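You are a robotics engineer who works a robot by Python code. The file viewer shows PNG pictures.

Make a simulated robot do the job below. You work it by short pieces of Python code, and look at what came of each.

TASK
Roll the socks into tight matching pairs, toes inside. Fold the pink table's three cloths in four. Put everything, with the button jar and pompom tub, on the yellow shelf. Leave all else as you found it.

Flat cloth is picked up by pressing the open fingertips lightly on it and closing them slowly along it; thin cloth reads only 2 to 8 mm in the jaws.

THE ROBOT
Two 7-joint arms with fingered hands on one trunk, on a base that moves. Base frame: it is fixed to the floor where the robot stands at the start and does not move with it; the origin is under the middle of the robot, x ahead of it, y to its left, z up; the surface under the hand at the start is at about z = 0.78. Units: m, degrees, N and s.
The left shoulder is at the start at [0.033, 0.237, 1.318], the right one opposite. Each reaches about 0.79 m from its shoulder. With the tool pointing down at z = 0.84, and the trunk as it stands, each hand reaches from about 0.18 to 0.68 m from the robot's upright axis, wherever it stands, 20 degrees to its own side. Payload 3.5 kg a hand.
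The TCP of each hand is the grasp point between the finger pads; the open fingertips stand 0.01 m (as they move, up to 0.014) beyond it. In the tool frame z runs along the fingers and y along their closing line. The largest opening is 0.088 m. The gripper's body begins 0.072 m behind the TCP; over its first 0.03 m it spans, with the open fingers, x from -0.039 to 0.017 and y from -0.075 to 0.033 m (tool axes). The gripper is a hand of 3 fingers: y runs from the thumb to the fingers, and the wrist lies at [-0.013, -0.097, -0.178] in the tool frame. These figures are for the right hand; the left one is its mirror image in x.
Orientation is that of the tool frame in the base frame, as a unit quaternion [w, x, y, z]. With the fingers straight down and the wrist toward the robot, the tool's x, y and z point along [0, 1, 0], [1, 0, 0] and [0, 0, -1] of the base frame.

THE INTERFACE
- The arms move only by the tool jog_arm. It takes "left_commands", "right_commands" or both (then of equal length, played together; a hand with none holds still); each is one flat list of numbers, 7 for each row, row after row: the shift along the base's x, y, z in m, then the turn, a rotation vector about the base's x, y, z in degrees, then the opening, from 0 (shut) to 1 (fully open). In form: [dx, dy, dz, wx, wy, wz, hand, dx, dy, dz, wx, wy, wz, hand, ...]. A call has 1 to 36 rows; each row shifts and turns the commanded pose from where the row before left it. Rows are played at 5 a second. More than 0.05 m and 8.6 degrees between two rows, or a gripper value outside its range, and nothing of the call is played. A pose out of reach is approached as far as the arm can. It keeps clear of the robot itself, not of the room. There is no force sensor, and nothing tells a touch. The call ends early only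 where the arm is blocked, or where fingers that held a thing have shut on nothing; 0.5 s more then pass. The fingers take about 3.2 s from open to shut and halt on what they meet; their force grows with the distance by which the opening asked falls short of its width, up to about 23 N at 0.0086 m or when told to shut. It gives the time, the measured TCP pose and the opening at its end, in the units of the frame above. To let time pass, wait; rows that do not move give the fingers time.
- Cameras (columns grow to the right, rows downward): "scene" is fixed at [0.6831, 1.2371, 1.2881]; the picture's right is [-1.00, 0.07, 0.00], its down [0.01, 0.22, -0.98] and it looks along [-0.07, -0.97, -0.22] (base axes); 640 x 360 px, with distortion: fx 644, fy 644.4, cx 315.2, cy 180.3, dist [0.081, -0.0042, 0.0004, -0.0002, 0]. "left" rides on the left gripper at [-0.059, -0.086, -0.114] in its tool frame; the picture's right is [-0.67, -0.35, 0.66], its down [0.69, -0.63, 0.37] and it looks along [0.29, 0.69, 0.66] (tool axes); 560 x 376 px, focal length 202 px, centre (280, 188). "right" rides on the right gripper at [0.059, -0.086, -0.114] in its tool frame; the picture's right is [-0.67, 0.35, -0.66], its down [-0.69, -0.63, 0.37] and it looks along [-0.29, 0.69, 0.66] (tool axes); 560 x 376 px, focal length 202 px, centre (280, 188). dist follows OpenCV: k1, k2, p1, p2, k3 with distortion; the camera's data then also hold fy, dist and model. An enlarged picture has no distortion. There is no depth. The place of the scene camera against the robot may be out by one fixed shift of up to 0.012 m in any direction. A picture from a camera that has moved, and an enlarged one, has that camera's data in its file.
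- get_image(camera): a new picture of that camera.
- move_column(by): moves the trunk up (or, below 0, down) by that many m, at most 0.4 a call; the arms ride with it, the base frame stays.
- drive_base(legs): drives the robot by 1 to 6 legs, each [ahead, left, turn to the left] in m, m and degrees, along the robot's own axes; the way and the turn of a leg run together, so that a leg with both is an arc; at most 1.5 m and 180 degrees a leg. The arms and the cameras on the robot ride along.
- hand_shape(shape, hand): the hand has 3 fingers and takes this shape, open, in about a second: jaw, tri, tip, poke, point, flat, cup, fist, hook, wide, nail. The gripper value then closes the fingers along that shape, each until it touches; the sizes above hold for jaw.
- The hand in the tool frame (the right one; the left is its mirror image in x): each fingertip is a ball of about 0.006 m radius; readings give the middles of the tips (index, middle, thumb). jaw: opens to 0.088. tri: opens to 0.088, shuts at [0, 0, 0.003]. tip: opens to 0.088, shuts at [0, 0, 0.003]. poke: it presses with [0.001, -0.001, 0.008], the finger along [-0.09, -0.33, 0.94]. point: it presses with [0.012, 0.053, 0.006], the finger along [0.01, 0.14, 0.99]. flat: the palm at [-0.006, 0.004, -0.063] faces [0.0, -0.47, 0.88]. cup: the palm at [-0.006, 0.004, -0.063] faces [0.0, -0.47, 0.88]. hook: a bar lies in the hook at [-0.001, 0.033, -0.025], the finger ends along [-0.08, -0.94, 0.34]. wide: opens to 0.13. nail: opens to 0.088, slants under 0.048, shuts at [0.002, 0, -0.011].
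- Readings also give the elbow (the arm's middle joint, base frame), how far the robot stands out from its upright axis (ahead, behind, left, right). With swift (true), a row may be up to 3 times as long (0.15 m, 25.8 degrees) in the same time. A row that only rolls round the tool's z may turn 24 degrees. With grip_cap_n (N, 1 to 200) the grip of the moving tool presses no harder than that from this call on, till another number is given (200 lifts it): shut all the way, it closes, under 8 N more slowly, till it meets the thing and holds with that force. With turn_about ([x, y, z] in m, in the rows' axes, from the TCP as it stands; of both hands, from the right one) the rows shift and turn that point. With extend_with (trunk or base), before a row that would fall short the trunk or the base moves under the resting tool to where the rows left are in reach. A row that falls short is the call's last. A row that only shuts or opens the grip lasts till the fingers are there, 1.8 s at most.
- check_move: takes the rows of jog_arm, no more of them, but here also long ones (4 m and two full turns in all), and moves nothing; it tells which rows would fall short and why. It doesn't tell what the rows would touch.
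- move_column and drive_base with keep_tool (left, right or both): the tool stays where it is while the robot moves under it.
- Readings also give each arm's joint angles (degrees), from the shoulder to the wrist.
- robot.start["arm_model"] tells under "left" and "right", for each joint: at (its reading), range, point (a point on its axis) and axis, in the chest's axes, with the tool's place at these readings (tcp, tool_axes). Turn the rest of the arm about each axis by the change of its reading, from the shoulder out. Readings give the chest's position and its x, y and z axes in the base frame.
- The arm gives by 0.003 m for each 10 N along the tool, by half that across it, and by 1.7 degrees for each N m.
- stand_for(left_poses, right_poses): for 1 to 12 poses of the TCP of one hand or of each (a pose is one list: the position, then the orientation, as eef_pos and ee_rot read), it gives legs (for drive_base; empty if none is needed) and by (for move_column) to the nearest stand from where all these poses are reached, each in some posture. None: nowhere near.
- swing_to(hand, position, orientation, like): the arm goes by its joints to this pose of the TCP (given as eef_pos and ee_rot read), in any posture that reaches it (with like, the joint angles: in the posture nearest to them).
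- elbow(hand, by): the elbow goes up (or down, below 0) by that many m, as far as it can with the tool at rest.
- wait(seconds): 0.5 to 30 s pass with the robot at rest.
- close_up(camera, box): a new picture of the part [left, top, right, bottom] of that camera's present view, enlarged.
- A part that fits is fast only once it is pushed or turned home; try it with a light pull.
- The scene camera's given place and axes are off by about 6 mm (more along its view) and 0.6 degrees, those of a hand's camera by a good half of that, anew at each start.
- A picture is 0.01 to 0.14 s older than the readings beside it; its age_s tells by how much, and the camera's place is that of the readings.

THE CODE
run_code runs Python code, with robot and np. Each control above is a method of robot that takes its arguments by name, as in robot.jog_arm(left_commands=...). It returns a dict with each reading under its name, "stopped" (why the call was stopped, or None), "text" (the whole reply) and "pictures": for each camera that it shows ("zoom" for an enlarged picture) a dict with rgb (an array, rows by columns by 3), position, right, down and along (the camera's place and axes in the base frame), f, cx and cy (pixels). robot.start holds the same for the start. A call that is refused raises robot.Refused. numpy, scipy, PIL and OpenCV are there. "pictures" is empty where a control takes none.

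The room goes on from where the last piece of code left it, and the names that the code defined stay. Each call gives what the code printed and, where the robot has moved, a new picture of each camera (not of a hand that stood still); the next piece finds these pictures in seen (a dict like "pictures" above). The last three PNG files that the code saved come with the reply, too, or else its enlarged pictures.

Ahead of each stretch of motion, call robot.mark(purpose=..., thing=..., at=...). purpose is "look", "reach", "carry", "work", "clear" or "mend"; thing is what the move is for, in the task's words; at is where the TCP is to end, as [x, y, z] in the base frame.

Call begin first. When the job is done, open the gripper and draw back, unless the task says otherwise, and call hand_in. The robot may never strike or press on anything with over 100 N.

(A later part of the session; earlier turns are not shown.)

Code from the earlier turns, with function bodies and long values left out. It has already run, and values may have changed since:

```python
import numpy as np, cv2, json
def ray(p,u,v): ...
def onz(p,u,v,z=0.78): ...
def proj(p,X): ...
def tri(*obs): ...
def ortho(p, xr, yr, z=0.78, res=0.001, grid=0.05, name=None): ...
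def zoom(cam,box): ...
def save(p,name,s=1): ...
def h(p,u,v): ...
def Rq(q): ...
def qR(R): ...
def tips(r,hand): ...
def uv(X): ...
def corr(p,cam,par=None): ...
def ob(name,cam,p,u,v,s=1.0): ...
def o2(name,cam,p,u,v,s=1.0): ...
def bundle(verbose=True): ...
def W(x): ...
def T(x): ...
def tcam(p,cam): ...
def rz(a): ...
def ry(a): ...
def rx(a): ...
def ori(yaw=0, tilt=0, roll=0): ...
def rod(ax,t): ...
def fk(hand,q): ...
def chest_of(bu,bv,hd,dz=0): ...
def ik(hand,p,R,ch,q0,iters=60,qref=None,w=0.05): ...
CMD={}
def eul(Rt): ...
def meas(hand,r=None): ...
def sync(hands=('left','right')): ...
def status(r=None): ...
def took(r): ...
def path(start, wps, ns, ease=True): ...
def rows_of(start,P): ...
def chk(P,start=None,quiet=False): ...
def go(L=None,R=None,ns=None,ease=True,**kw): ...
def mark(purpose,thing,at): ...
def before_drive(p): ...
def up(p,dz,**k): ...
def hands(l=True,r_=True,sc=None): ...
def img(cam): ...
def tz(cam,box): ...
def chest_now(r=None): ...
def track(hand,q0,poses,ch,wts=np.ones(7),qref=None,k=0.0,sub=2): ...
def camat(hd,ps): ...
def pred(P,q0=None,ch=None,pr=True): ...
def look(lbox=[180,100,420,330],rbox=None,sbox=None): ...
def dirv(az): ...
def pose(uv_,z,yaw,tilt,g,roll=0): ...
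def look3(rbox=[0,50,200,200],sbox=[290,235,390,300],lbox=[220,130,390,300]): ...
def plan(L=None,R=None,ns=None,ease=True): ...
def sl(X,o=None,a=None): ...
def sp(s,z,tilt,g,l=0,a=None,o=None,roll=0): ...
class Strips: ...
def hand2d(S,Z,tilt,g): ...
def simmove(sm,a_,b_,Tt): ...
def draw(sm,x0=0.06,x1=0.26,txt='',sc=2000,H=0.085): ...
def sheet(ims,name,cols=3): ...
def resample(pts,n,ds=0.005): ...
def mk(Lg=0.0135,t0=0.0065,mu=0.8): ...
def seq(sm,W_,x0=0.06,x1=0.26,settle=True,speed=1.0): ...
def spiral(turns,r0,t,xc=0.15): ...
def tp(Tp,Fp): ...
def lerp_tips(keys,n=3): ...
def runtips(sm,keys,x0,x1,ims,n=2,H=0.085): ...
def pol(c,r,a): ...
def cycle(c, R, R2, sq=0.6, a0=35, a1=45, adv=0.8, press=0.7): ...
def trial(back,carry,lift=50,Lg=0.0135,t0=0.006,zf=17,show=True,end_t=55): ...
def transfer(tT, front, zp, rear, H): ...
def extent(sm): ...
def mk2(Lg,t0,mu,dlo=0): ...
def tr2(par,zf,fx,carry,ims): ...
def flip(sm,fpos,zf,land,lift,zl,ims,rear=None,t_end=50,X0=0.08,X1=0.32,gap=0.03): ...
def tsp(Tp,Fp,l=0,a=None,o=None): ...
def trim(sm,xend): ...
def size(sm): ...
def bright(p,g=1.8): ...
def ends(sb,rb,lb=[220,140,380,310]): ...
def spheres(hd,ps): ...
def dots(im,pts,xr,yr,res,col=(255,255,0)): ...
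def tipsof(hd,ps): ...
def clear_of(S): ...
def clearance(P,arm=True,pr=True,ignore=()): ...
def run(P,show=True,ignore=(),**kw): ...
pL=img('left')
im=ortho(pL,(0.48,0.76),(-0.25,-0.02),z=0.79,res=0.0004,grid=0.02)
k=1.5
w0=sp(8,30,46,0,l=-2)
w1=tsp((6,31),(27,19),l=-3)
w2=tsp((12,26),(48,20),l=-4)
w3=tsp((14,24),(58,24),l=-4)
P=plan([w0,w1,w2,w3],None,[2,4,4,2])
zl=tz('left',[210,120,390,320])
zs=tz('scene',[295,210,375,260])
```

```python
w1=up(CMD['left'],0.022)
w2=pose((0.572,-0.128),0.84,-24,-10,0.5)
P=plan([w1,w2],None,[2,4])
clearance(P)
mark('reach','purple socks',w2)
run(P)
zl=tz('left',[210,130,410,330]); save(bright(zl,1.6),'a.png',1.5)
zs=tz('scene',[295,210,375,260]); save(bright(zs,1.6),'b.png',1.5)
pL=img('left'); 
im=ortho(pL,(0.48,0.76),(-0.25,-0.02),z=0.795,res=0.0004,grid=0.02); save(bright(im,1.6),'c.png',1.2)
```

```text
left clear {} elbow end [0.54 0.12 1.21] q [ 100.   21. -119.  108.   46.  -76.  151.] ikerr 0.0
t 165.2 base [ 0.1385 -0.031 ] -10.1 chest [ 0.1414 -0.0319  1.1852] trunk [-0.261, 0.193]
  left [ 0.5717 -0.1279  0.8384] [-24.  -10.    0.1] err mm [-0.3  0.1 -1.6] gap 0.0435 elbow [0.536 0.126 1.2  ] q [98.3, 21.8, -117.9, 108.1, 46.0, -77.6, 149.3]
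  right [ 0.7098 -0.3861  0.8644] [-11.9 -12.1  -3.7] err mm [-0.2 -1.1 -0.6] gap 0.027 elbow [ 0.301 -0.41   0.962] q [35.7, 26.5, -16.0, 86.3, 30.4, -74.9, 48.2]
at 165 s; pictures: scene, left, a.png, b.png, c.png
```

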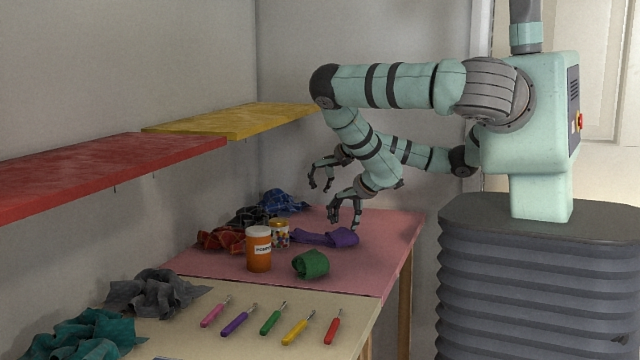

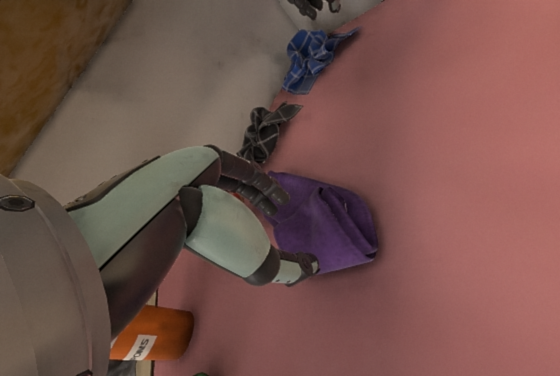

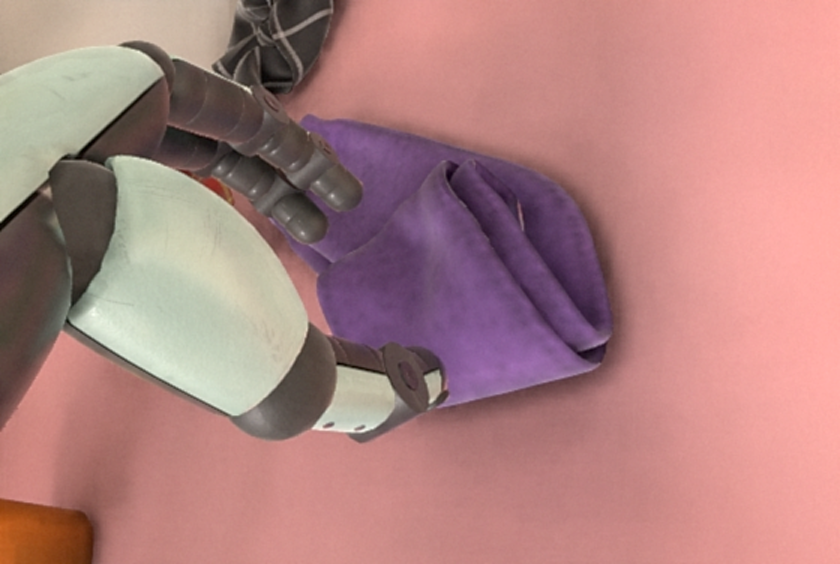

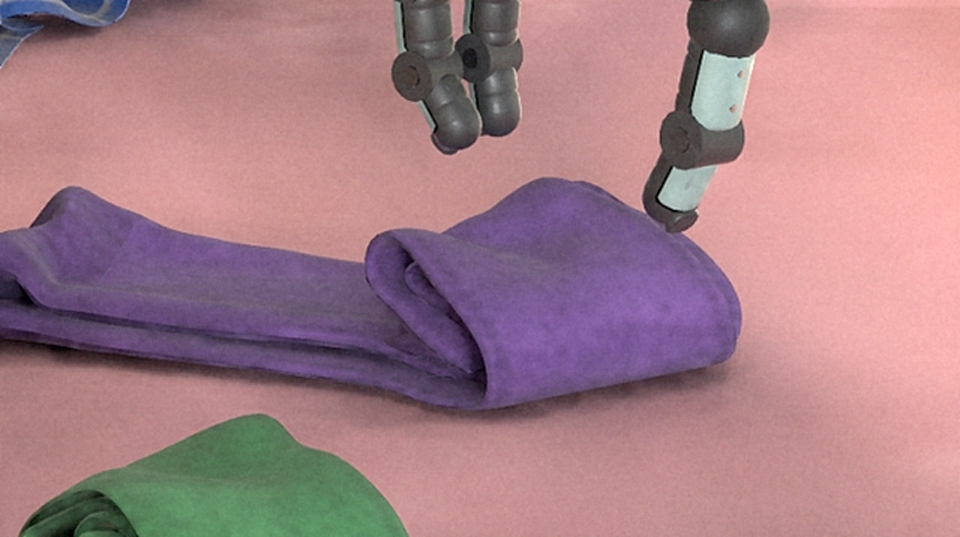

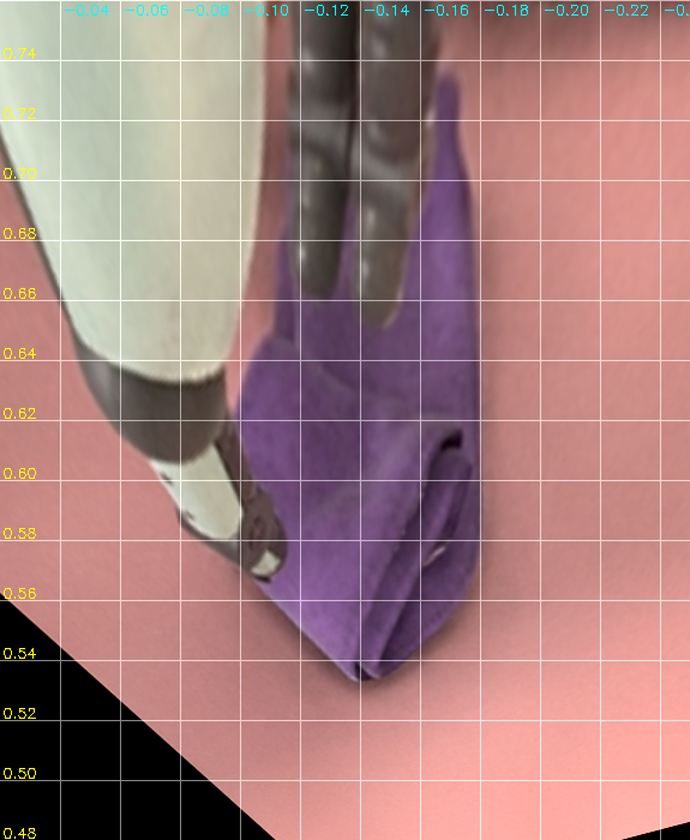

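```python
o0=np.array([0.561,-0.121]); az=-32
w3=tsp((-15,7.5),(30,19))
w4=tsp((-14,6.5),(36,16))
F=(36,16)
c=[tsp((x,6.5),F) for x in (-3,8,17)]+[tsp((22.5,6.6),F)]
l1=sp(34,28,-18,0.05); l2=sp(46,50,22,0.05)
print(np.round([w3,w4]+c,3))
P=plan([w3,w4]+c+[l1,l2],None,[3,2,2,2,2,2,3,5])
o=pred(P,pr=False)
for x in o['left'][::2]: print(x[0].round(),round(x[1],4),x[2][3].round(2))
clearance(P); print(chk(P,quiet=True))
print([j['range'] for j in robot.start['arm_model']['left']['joints']] if 'joints' in robot.start['arm_model']['left'] else robot.start['arm_model']['left'])
```

```text
[[  0.567  -0.125   0.798 -32.    -14.335   0.      0.391]
 [  0.57   -0.127   0.796 -32.    -10.758   0.      0.442]
 [  0.574  -0.129   0.796 -32.    -13.69    0.      0.32 ]
 [  0.579  -0.132   0.796 -32.    -18.741   0.      0.2  ]
 [  0.583  -0.134   0.795 -32.    -26.565   0.      0.105]
 [  0.585  -0.136   0.795 -32.    -34.849   0.      0.051]]
[  96.   21. -119.  107.   41.  -76.  149.] 0.0 [0.54 0.13 1.19]
[  91.   21. -122.  104.   29.  -75.  150.] 0.0 [0.54 0.13 1.16]
[  93.   20. -123.  103.   32.  -69.  147.] 0.0 [0.54 0.13 1.17]
[  92.   20. -122.  102.   29.  -72.  149.] 0.0 [0.54 0.13 1.16]
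[  89.   20. -122.  102.   25.  -77.  152.] 0.0 [0.53 0.13 1.15]
[  85.   19. -122.  100.   18.  -85.  157.] 0.0 [0.53 0.14 1.12]
[  80.   19. -123.   98.   12.  -94.  162.] 0.0 [0.52 0.15 1.1 ]
[  87.   20. -122.  101.   20.  -83.  156.] 0.0 [0.53 0.14 1.14]
[  97.   20. -122.  100.   34.  -64.  144.] 0.0 [0.54 0.12 1.19]
[ 108.   16. -127.   92.   57.  -40.  123.] 0.0 [0.52 0.09 1.24]
[ 113.    9. -134.   80.  107.  -28.   77.] 0.0 [0.51 0.05 1.25]
left clear {'table(body)': (0.023, 12)} elbow end [0.51 0.06 1.24] q [ 110.   11. -130.   77.  116.  -35.   68.] ikerr 0.0
every row is in reach
{'at': [62.58, 23.38, -41.96, 92.7, 70.42, -118.5, 96.79], 'range': [[-66.0, 170.0], [-23.0, 147.0], [-147.0, 147.0], [2.0, 144.0], [-164.0, 164.0], [-164.0, 164.0], [-172.0, 172.0]], 'point': [[0.0376, 0.1746, 0.001], [0.0553, 0.2388, 0.0112], [0.1351, 0.2603, -0.0253], [0.333, 0.2867, -0.0989], [0.3922, 0.2165, -0.0713], [0.4629, 0.0552, 0.0109], [0.4968, 0.0551, -0.0325]], 'axis': [[0.0005, -0.9557, -0.2944], [0.4589, -0.2613, 0.8492], [-0.8832, -0.2377, 0.4042], [-0.2353, -0.5209, -0.8205], [-0.3635, 0.8301, -0.4228], [-0.9855, 0.1018, -0.1357], [-0.6158, 0.0018, 0.7879]], 'slides': [False, False, False, False, False, False, False], 'tcp': [0.5629, 0.0421, -0.1652], 'tool_axes': [[-0.0002, 1.0, -0.0025], [0.9999, 0.0003, 0.0177], [0.0177, -0.0025, -0.9998]]}
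at 165 s; pictures: scene
```

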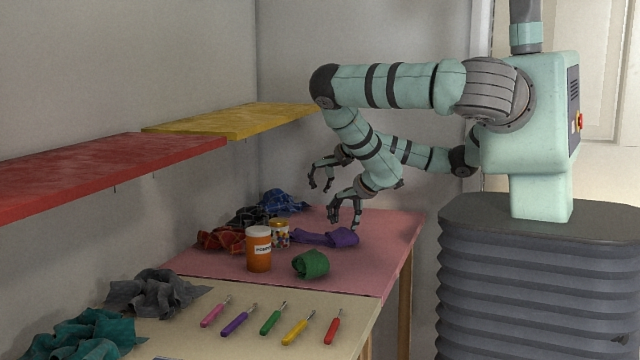

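```python
mark('reach','purple socks',w4)
r=took(robot.elbow(hand='left',by=-0.14)); status()
P=plan([w3,w4],None,[4,2])
clearance(P)
run(P,grip_cap_n=9)
zl=tz('left',[210,130,410,330]); save(bright(zl,1.6),'a.png',1.5)
zs=tz('scene',[295,210,375,260]); save(bright(zs,1.6),'b.png',1.5)
```

```text
t 166.5 base [ 0.1385 -0.031 ] -10.1 chest [ 0.1413 -0.0315  1.1849] trunk [-0.261, 0.193]
  left [ 0.5717 -0.1282  0.8381] [-24.   -9.9   0.2] err mm [-0.3 -0.2 -1.9] gap 0.0435 elbow [0.511 0.209 1.064] q [67.1, 28.8, -85.9, 108.5, 40.6, -92.5, 119.7]
  right [ 0.7098 -0.3858  0.8645] [-11.9 -12.1  -3.7] err mm [-0.2 -0.8 -0.5] gap 0.027 elbow [ 0.301 -0.41   0.962] q [35.7, 26.5, -16.0, 86.3, 30.5, -75.0, 48.2]
left clear {'table(body)': (0.038, 3)} elbow end [0.51 0.22 1.06] q [ 66.  29. -93. 103.  29. -76. 114.] ikerr 0.0
t 168.1 base [ 0.1385 -0.031 ] -10.1 chest [ 0.1406 -0.0313  1.1853] trunk [-0.261, 0.193]
  left [ 0.5683 -0.1268  0.7956] [-32.2 -11.    0. ] err mm [-1.6 -0.2 -0.1] gap 0.0386 elbow [0.507 0.217 1.058] q [65.9, 29.7, -92.5, 104.2, 28.5, -76.8, 114.4]
  right [ 0.7095 -0.3856  0.8646] [-11.9 -12.1  -3.7] err mm [-0.5 -0.6 -0.4] gap 0.027 elbow [ 0.301 -0.41   0.962] q [35.7, 26.5, -16.0, 86.1, 30.4, -74.8, 48.1]
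at 169 s; pictures: scene, left, a.png, b.png
```

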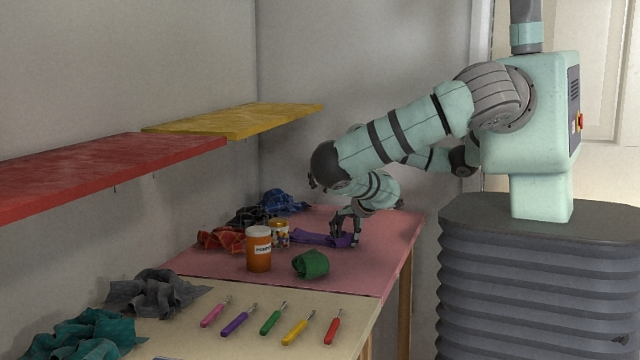

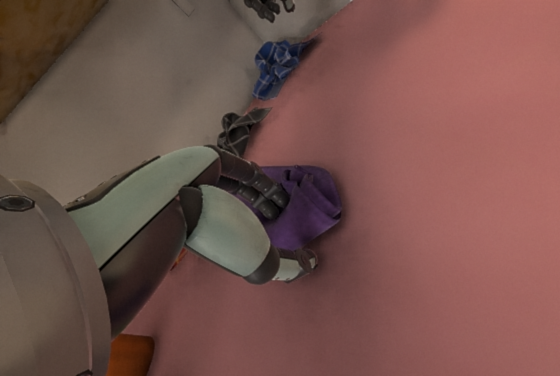

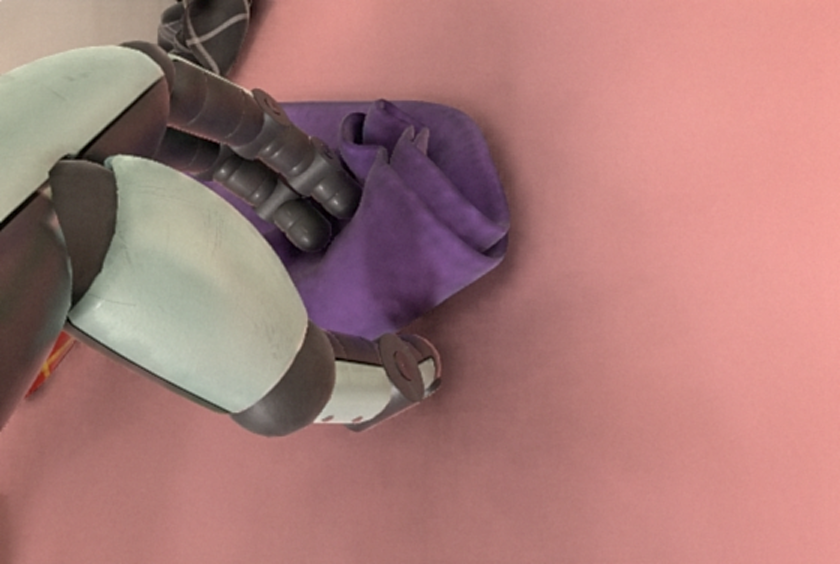

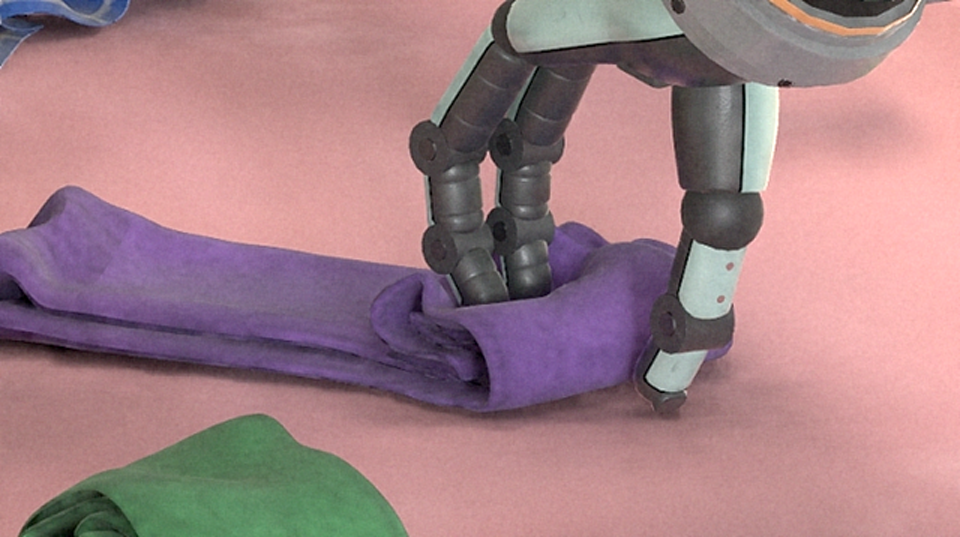

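```python
P=plan(c+[c[-1]],None,[2,2,2,2,2],ease=False)
mark('work','purple socks',c[-1])
run(P,grip_cap_n=9,show=False)
l1=sp(33,28,-18,0.05); l2=sp(42,50,20,0.05); l2[3]=-27
P=plan([l1,l2],None,[3,5])
clearance(P)
mark('work','purple socks',l2)
run(P)
zl=tz('left',[210,130,410,330]); save(bright(zl,1.6),'a.png',1.5)
zs=tz('scene',[295,205,375,255]); save(bright(zs,1.6),'b.png',1.5)
```

```text
left clear {'table(body)': (0.029, 0)} elbow end [0.53 0.15 1.12] q [ 81.  22. -87.  81.  85. -76.  87.] ikerr 0.0
t 173.0 base [ 0.1385 -0.031 ] -10.1 chest [ 0.1415 -0.0321  1.1856] trunk [-0.261, 0.193]
  left [ 0.5966 -0.1444  0.8304] [-27.3  20.2   0.3] err mm [-0.1 -1.1 -1.6] gap 0.0086 elbow [0.529 0.151 1.122] q [80.7, 22.3, -86.5, 81.3, 84.4, -77.3, 87.3]
  right [ 0.7098 -0.3861  0.8643] [-11.9 -12.1  -3.7] err mm [-0.2 -1.1 -0.7] gap 0.027 elbow [ 0.301 -0.41   0.962] q [35.6, 26.5, -16.0, 86.3, 30.4, -74.9, 48.2]
at 173 s; pictures: scene, left, a.png, b.png
```

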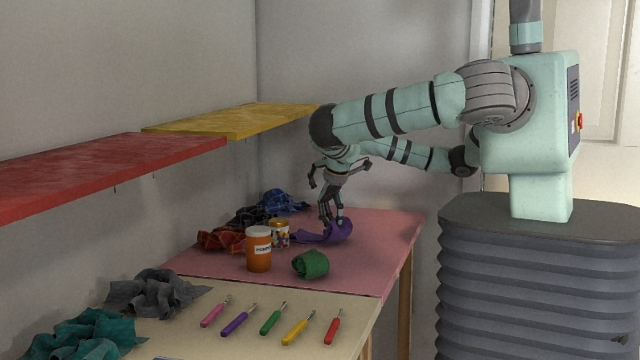

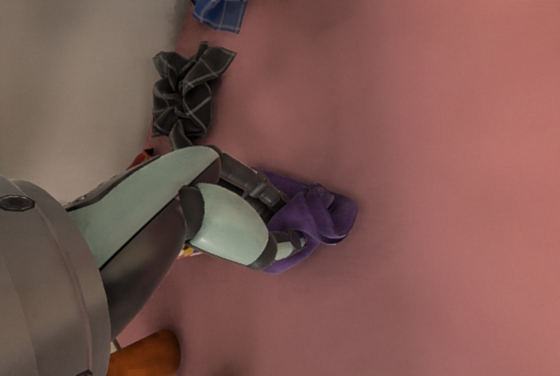

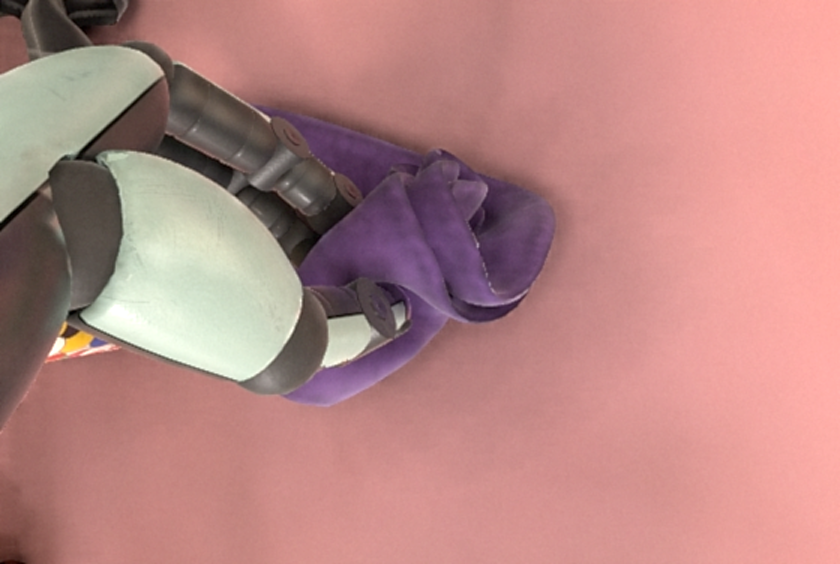

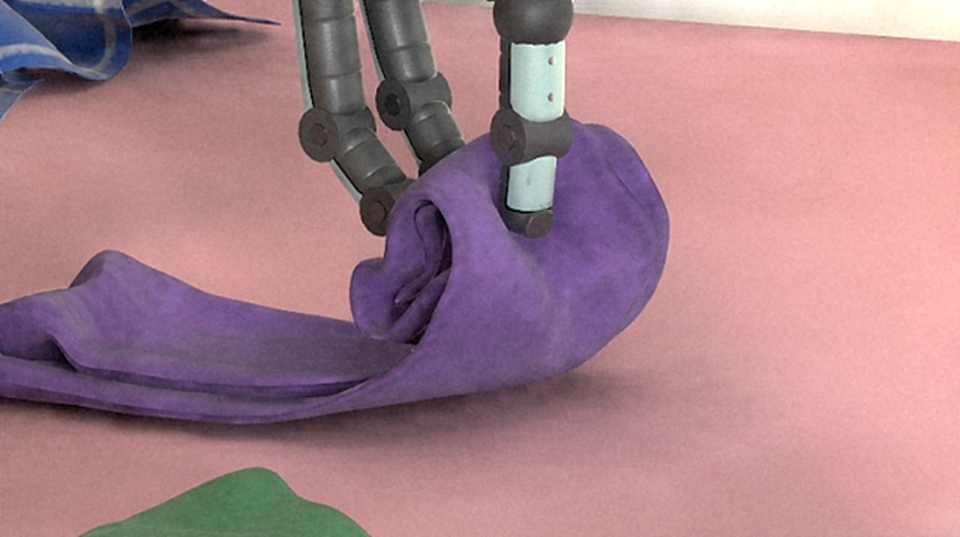

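```python
w1=pose((0.545,-0.085),0.828,-42,24,0.05)
w2=pose((0.485,0.03),0.826,-66,30,0.05)
P=plan([w1,w2],None,[5,7])
clearance(P)
mark('work','purple socks',w2)
run(P)
zl=tz('left',[200,110,410,330]); save(bright(zl,1.6),'a.png',1.5)
zs=tz('scene',[310,225,400,285]); save(bright(zs,1.6),'b.png',1.5)
pL=img('left'); 
im=ortho(pL,(0.42,0.68),(-0.14,0.12),z=0.79,res=0.0004,grid=0.02); save(bright(im,1.6),'c.png',1.2)
```

```text
left clear {} elbow end [0.52 0.3  1.14] q [ 74.  49. -92. 119.  84. -76.  57.] ikerr 0.0
t 175.8 base [ 0.1385 -0.031 ] -10.1 chest [ 0.1412 -0.031   1.185 ] trunk [-0.261, 0.193]
  left [0.4842 0.0304 0.825 ] [-65.8  30.2   0.2] err mm [-0.8  0.4 -1. ] gap 0.0086 elbow [0.518 0.295 1.141] q [75.3, 49.4, -93.6, 120.0, 84.0, -75.1, 57.8]
  right [ 0.7097 -0.3854  0.8647] [-11.9 -12.1  -3.7] err mm [-0.3 -0.4 -0.3] gap 0.027 elbow [ 0.301 -0.41   0.962] q [35.7, 26.6, -16.0, 86.3, 30.4, -75.0, 48.2]
at 176 s; pictures: scene, left, a.png, b.png, c.png
```

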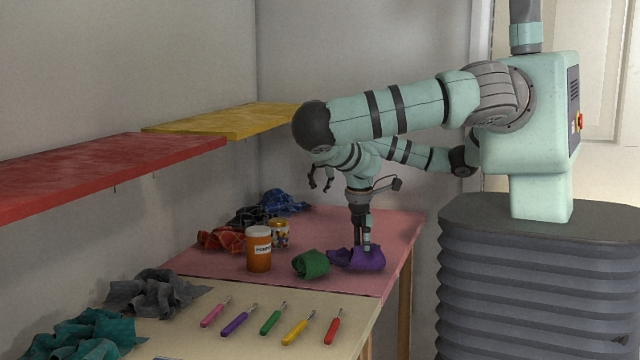

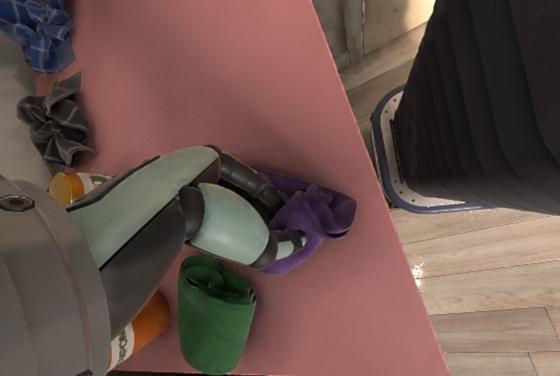

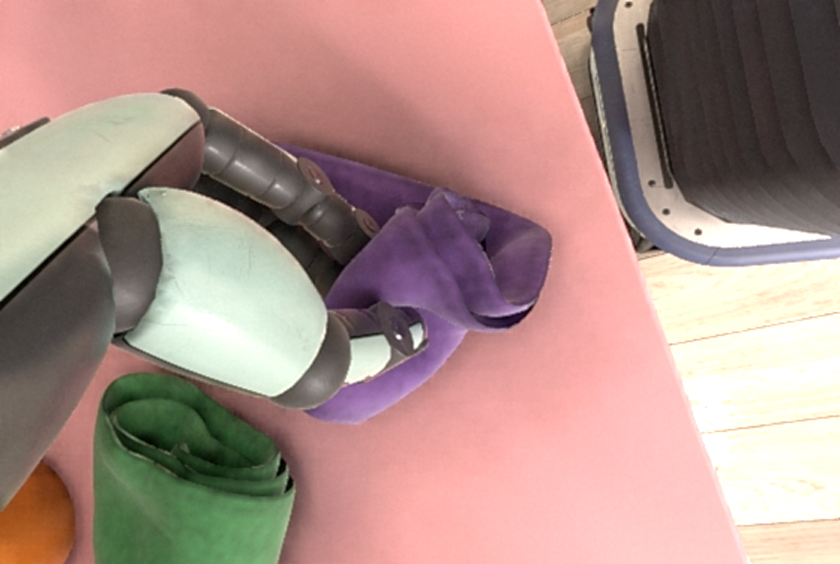

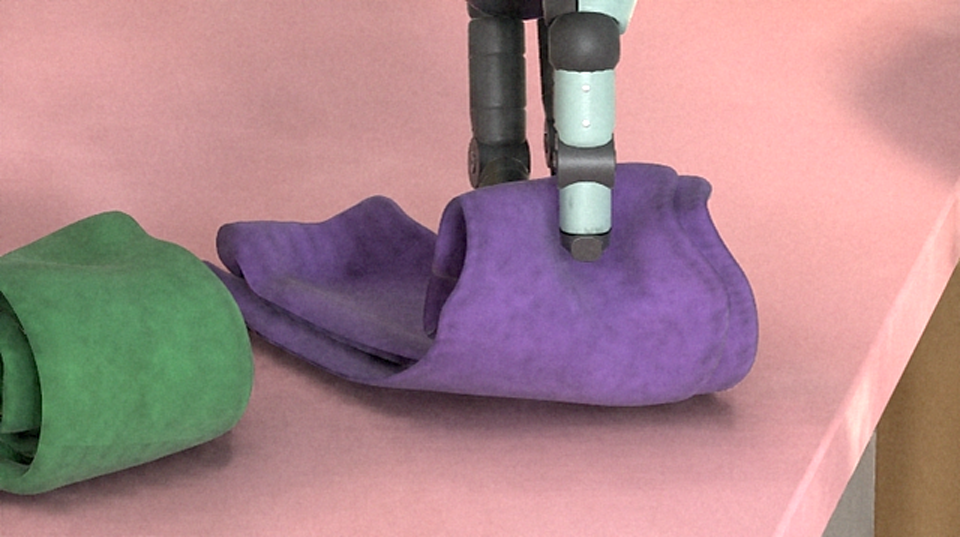

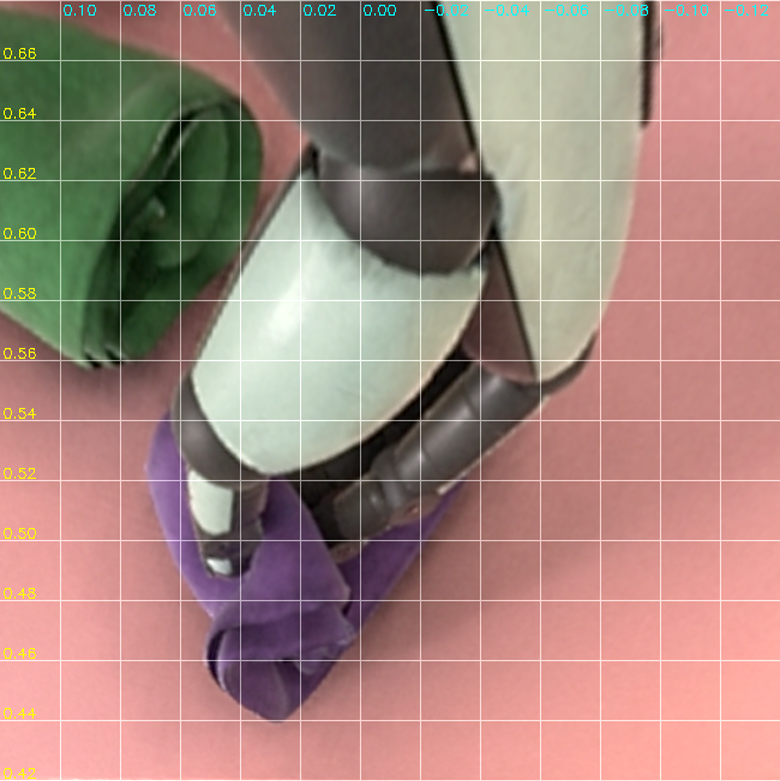

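```python
o0=np.array([0.485,0.03]); az=-38
w1=sp(12,46,46,0.05,l=1); w1[3]=-54
w2=sp(32,37,54,0.05,l=3); w2[3]=-42
P=plan([w1,w2],None,[3,4])
clearance(P)
mark('work','purple socks',w2)
run(P)
zl=tz('left',[200,110,410,330]); save(bright(zl,1.6),'a.png',1.5)
zs=tz('scene',[310,225,400,285]); save(bright(zs,1.6),'b.png',1.5)
pL=img('left'); 
im=ortho(pL,(0.42,0.68),(-0.14,0.12),z=0.79,res=0.0004,grid=0.02); save(bright(im,1.6),'c.png',1.2)
```

```text
left clear {} elbow end [0.54 0.21 1.14] q [ 82.  34. -98.  90. 119. -88.  65.] ikerr 0.0
t 177.7 base [ 0.1385 -0.031 ] -10.1 chest [ 0.1416 -0.0314  1.185 ] trunk [-0.261, 0.193]
  left [0.512  0.0124 0.8178] [-41.9  54.    0.3] err mm [-0.1 -0.3 -1.2] gap 0.0086 elbow [0.536 0.21  1.144] q [82.4, 34.4, -98.5, 90.7, 119.0, -88.2, 65.4]
  right [ 0.7097 -0.3857  0.8646] [-11.9 -12.1  -3.7] err mm [-0.3 -0.7 -0.4] gap 0.027 elbow [ 0.301 -0.41   0.962] q [35.7, 26.6, -16.0, 86.4, 30.4, -75.0, 48.2]
at 178 s; pictures: scene, left, a.png, b.png, c.png
```

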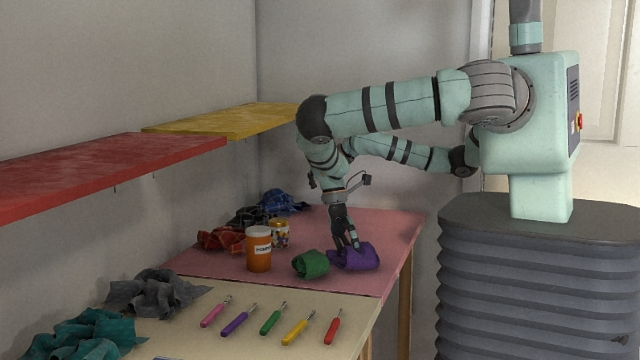

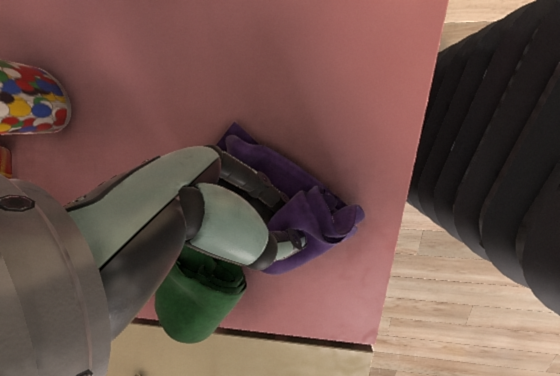

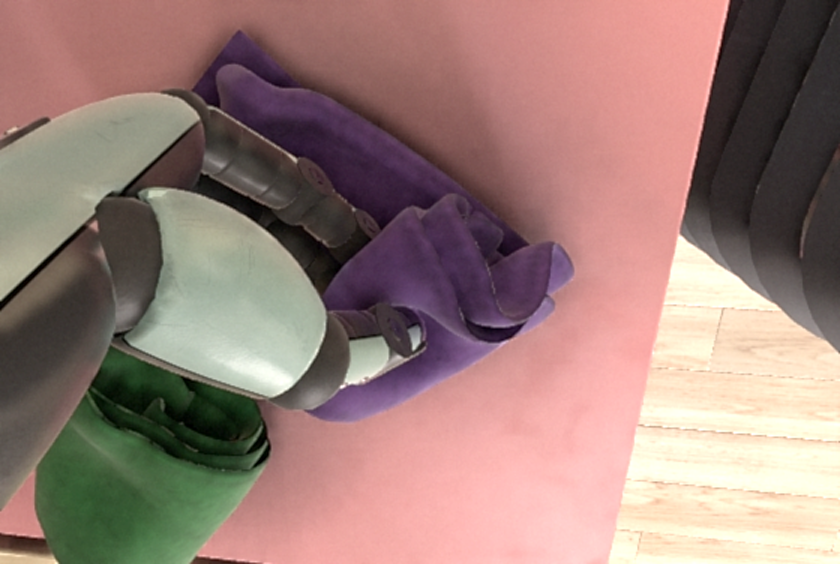

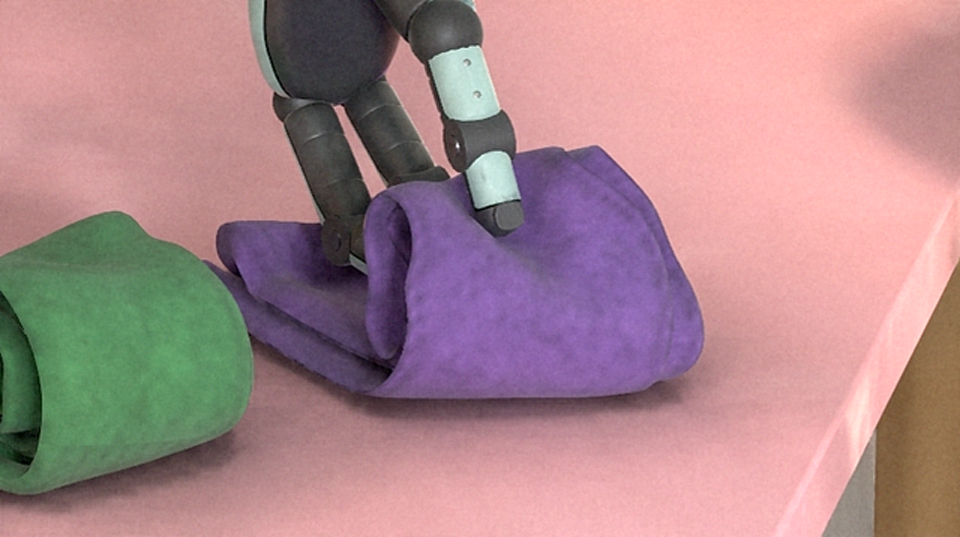

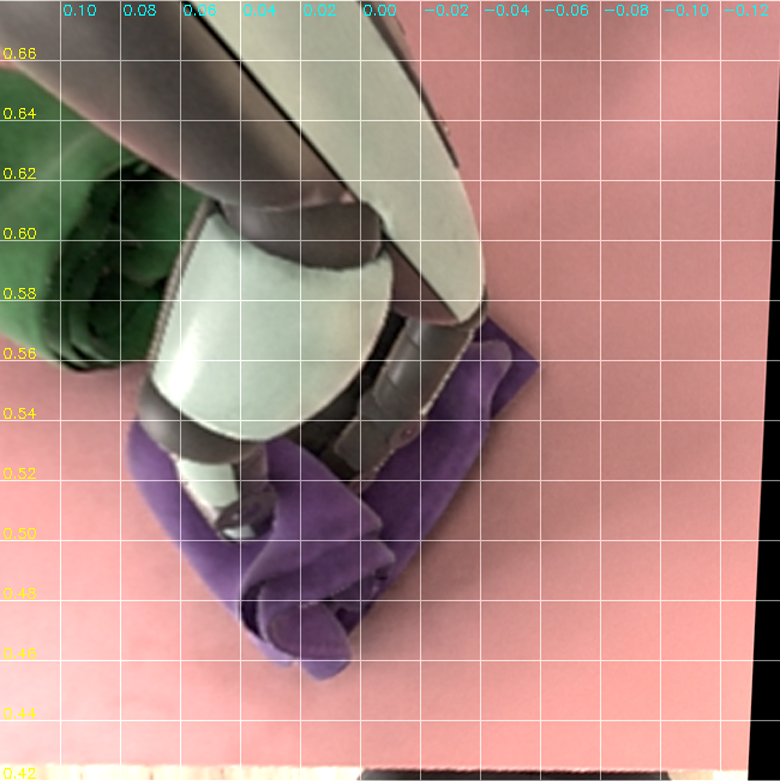

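```python
w0=sp(41,35,54,0.05,l=3); w0[3]=-39
w1=tsp((39,38),(59,22),l=3); w1[3]=-38
w2=tsp((46,33),(80,22),l=3)
w3=tsp((48,30),(92,28),l=3)
print(np.round([w0,w1,w2,w3],3))
P=plan([w0,w1,w2,w3],None,[2,4,4,2])
clearance(P)
mark('work','purple socks',w3)
run(P)
zl=tz('left',[210,130,420,360]); save(bright(zl,1.6),'a.png',1.5)
zs=tz('scene',[310,225,400,285]); save(bright(zs,1.6),'b.png',1.5)
pL=img('left'); 
im=ortho(pL,(0.42,0.68),(-0.14,0.12),z=0.795,res=0.0004,grid=0.02); save(bright(im,1.6),'c.png',1.2)
```

```text
[[  0.519   0.007   0.817 -39.     54.      0.      0.05 ]
 [  0.527   0.001   0.814 -38.     38.66    0.      0.155]
 [  0.537  -0.007   0.812 -38.     17.928   0.      0.27 ]
 [  0.542  -0.011   0.813 -38.      2.603   0.      0.364]]
left clear {} elbow end [0.5  0.32 1.11] q [ 67.  51. -92. 121.  42. -68.  97.] ikerr 0.0
t 180.6 base [ 0.1385 -0.031 ] -10.1 chest [ 0.1411 -0.0307  1.185 ] trunk [-0.261, 0.193]
  left [ 0.5419 -0.0105  0.8122] [-38.    2.8   0.2] err mm [-0.2  0.4 -1.3] gap 0.0297 elbow [0.498 0.319 1.106] q [66.0, 51.1, -91.4, 121.2, 42.8, -68.7, 96.7]
  right [ 0.7096 -0.3852  0.8648] [-11.9 -12.1  -3.7] err mm [-0.4 -0.2 -0.2] gap 0.027 elbow [ 0.301 -0.41   0.962] q [35.7, 26.6, -16.0, 86.3, 30.4, -74.9, 48.2]
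at 181 s; pictures: scene, left, a.png, b.png, c.png
```

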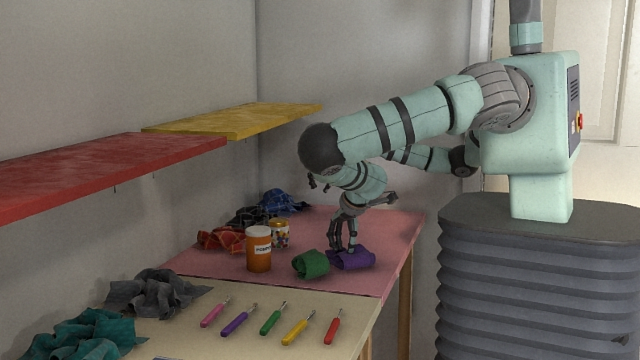

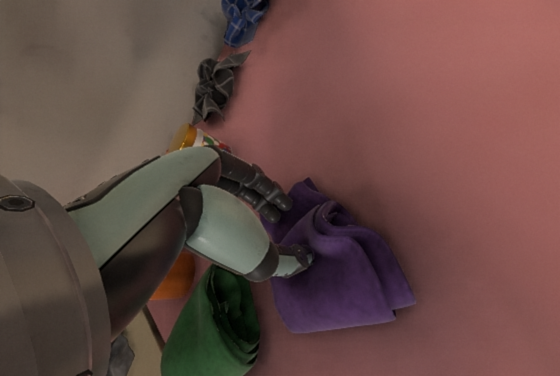

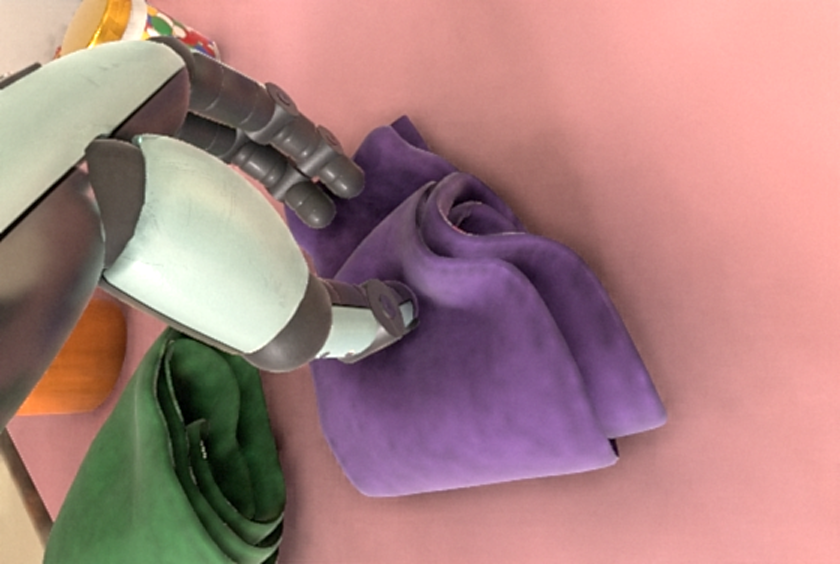

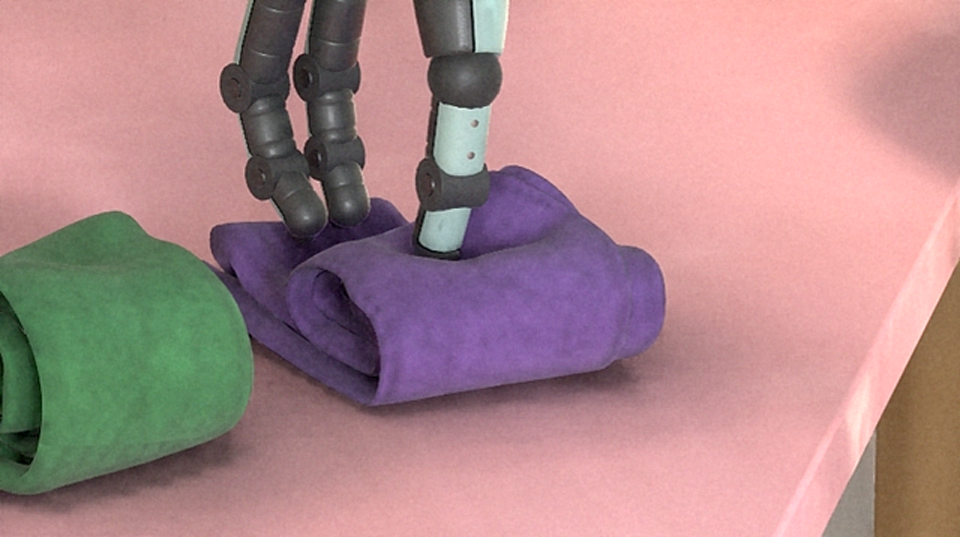

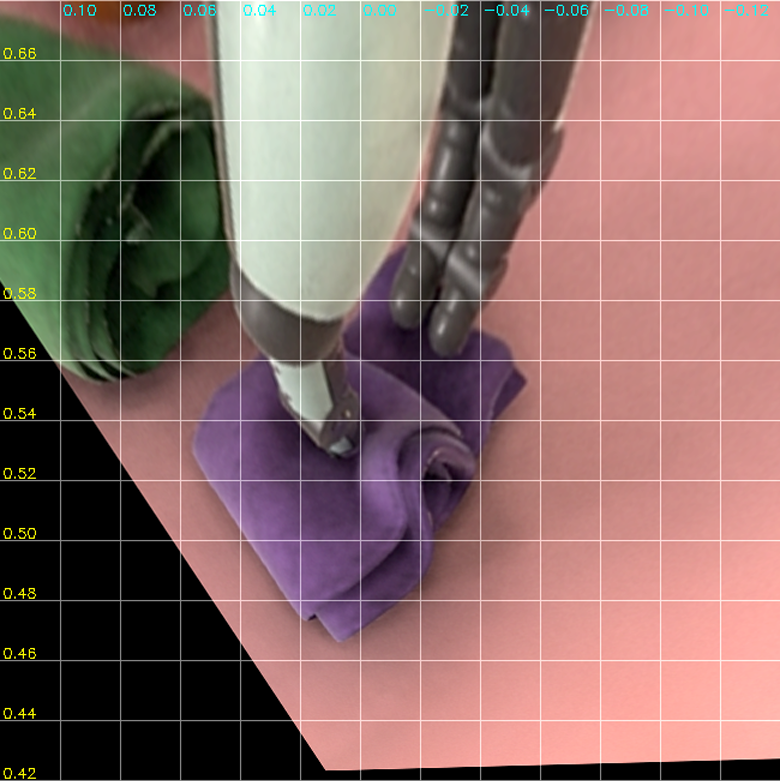

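```python
w1=up(CMD['left'],0.024)
w2=pose((0.507,0.022),0.846,-45,-14,0.55)
P=plan([w1,w2],None,[2,4])
clearance(P)
mark('reach','purple socks',w2)
run(P)
zl=tz('left',[210,130,410,330]); save(bright(zl,1.6),'a.png',1.5)
zs=tz('scene',[310,225,400,285]); save(bright(zs,1.6),'b.png',1.5)
pL=img('left'); 
im=ortho(pL,(0.42,0.68),(-0.14,0.12),z=0.795,res=0.0004,grid=0.02); save(bright(im,1.6),'c.png',1.2)
```

```text
left clear {} elbow end [0.45 0.39 1.1 ] q [ 54.  64. -90. 136.  10. -62. 100.] ikerr 0.0
t 183.2 base [ 0.1385 -0.031 ] -10.1 chest [ 0.141  -0.0308  1.1853] trunk [-0.261, 0.193]
  left [0.5067 0.0227 0.8444] [-45.2 -14.    0.4] err mm [-0.3  0.7 -1.6] gap 0.0478 elbow [0.446 0.393 1.103] q [53.5, 64.7, -90.4, 136.3, 9.8, -61.9, 99.7]
  right [ 0.7101 -0.3854  0.8645] [-11.9 -12.1  -3.7] err mm [ 0.1 -0.4 -0.5] gap 0.027 elbow [ 0.301 -0.41   0.963] q [35.8, 26.5, -16.0, 86.1, 30.4, -74.8, 48.1]
at 183 s; pictures: scene, left, a.png, b.png, c.png
```

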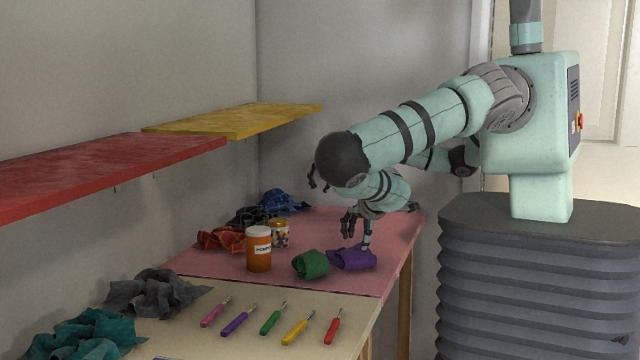

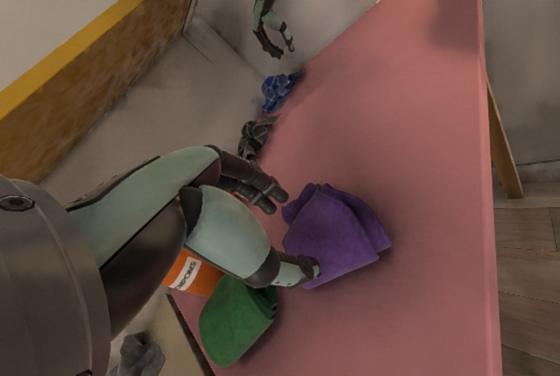

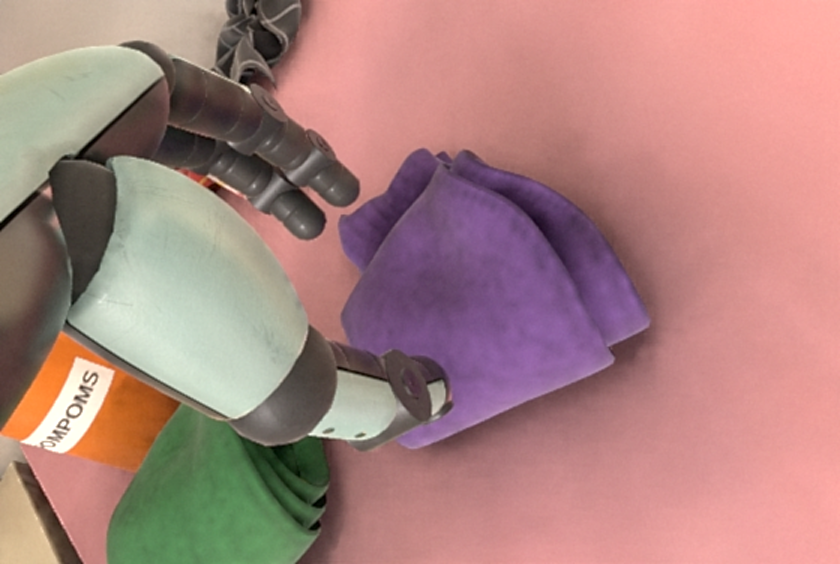

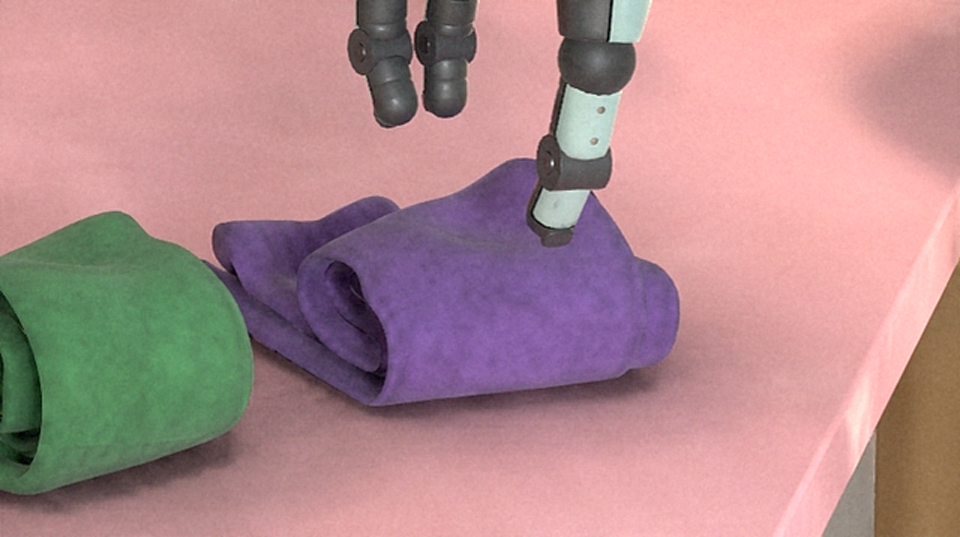

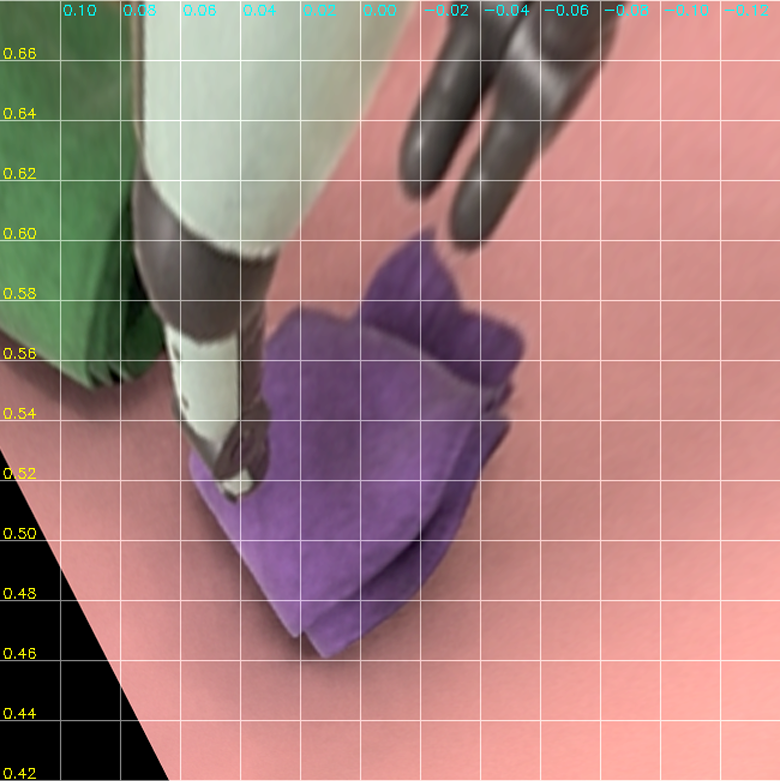

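```python
o0=np.array([0.494,0.033]); az=-46
w3=tsp((-15,7.5),(32,27))
w4=tsp((-14,6.5),(39,24))
F=(39,24)
c=[tsp((x,6.5),F) for x in (-3,7,14)]+[tsp((20,7.5),(40,22))]
l1=sp(30,34,-18,c[-1][6]); l2=sp(34,60,20,c[-1][6])
print(np.round([w3,w4]+c,3))
P=plan([w3,w4]+c+[l1,l2],None,[3,2,2,2,2,2,3,5])
o=pred(P,pr=False)
for x in o['left'][::2]: print(x[0].round(),round(x[1],4),x[2][3].round(2))
clearance(P); print(chk(P,quiet=True))
```

```text
[[  0.499   0.028   0.802 -46.    -22.533   0.      0.442]
 [  0.502   0.025   0.8   -46.    -18.273   0.      0.498]
 [  0.506   0.021   0.8   -46.    -22.62    0.      0.381]
 [  0.509   0.017   0.799 -46.    -28.673   0.      0.278]
 [  0.511   0.015   0.799 -46.    -34.992   0.      0.21 ]
 [  0.514   0.012   0.799 -46.    -35.942   0.      0.144]]
[ 50.  64. -90. 134.   2. -59. 101.] 0.0 [0.44 0.4  1.09]
[ 41.  62. -89. 128. -18. -54. 107.] 0.0 [0.41 0.41 1.06]
[ 45.  61. -90. 128.  -8. -55. 103.] 0.0 [0.43 0.4  1.07]
[ 41.  61. -89. 127. -17. -53. 106.] 0.0 [0.42 0.4  1.06]
[ 37.  60. -86. 124. -29. -51. 112.] 0.0 [0.4  0.4  1.04]
[ 32.  59. -84. 121. -43. -50. 119.] 0.0 [0.39 0.41 1.03]
[ 32.  58. -84. 120. -45. -50. 120.] 0.0 [0.39 0.4  1.03]
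[ 40.  60. -86. 126. -18. -52. 106.] 0.0 [0.41 0.4  1.05]
[ 54.  60. -90. 130.  13. -59.  96.] 0.0 [0.46 0.38 1.09]
[ 68.  57. -94. 128.  44. -64.  89.] 0.0 [0.5  0.34 1.13]
[ 79.  53. -97. 122.  67. -66.  82.] 0.0 [0.52 0.31 1.16]
left clear {'table(body)': (0.025, 12)} elbow end [0.52 0.3  1.17] q [ 81.  51. -98. 120.  73. -66.  80.] ikerr 0.0
every row is in reach
at 183 s; pictures: scene
```

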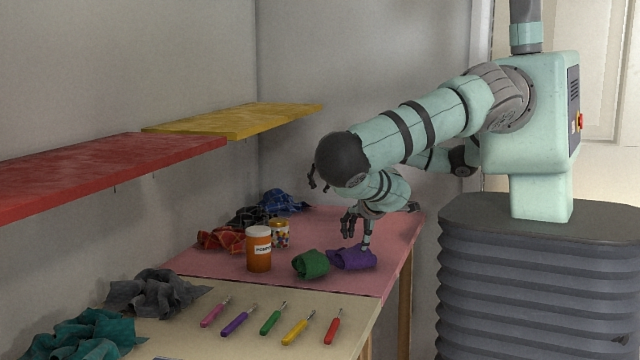

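```python
mark('reach','purple socks',w4)
run(plan([w3,w4],None,[3,2]),grip_cap_n=9,show=False)
zs0=tz('scene',[310,225,400,285]); save(bright(zs0,1.6),'c.png',1.2)
mark('work','purple socks',l2)
run(plan(c+[c[-1]],None,[2,2,2,2,2],ease=False),show=False)
l2[3]=-44
run(plan([l1,l2],None,[3,5]))
zl=tz('left',[210,130,410,330]); save(bright(zl,1.6),'a.png',1.5)
zs=tz('scene',[310,220,400,280]); save(bright(zs,1.6),'b.png',1.5)
```

```text
t 189.9 base [ 0.1385 -0.031 ] -10.1 chest [ 0.1415 -0.0312  1.1849] trunk [-0.261, 0.193]
  left [0.5173 0.0076 0.8399] [-44.1  20.2  -0. ] err mm [-0.3 -0.9 -2.1] gap 0.0132 elbow [0.522 0.296 1.168] q [80.7, 51.4, -97.5, 120.8, 72.8, -67.4, 82.8]
  right [ 0.7099 -0.3856  0.8645] [-11.9 -12.1  -3.7] err mm [-0.1 -0.6 -0.5] gap 0.027 elbow [ 0.301 -0.41   0.962] q [35.7, 26.5, -16.0, 86.3, 30.4, -75.0, 48.2]
at 190 s; pictures: scene, left, c.png, a.png, b.png
```

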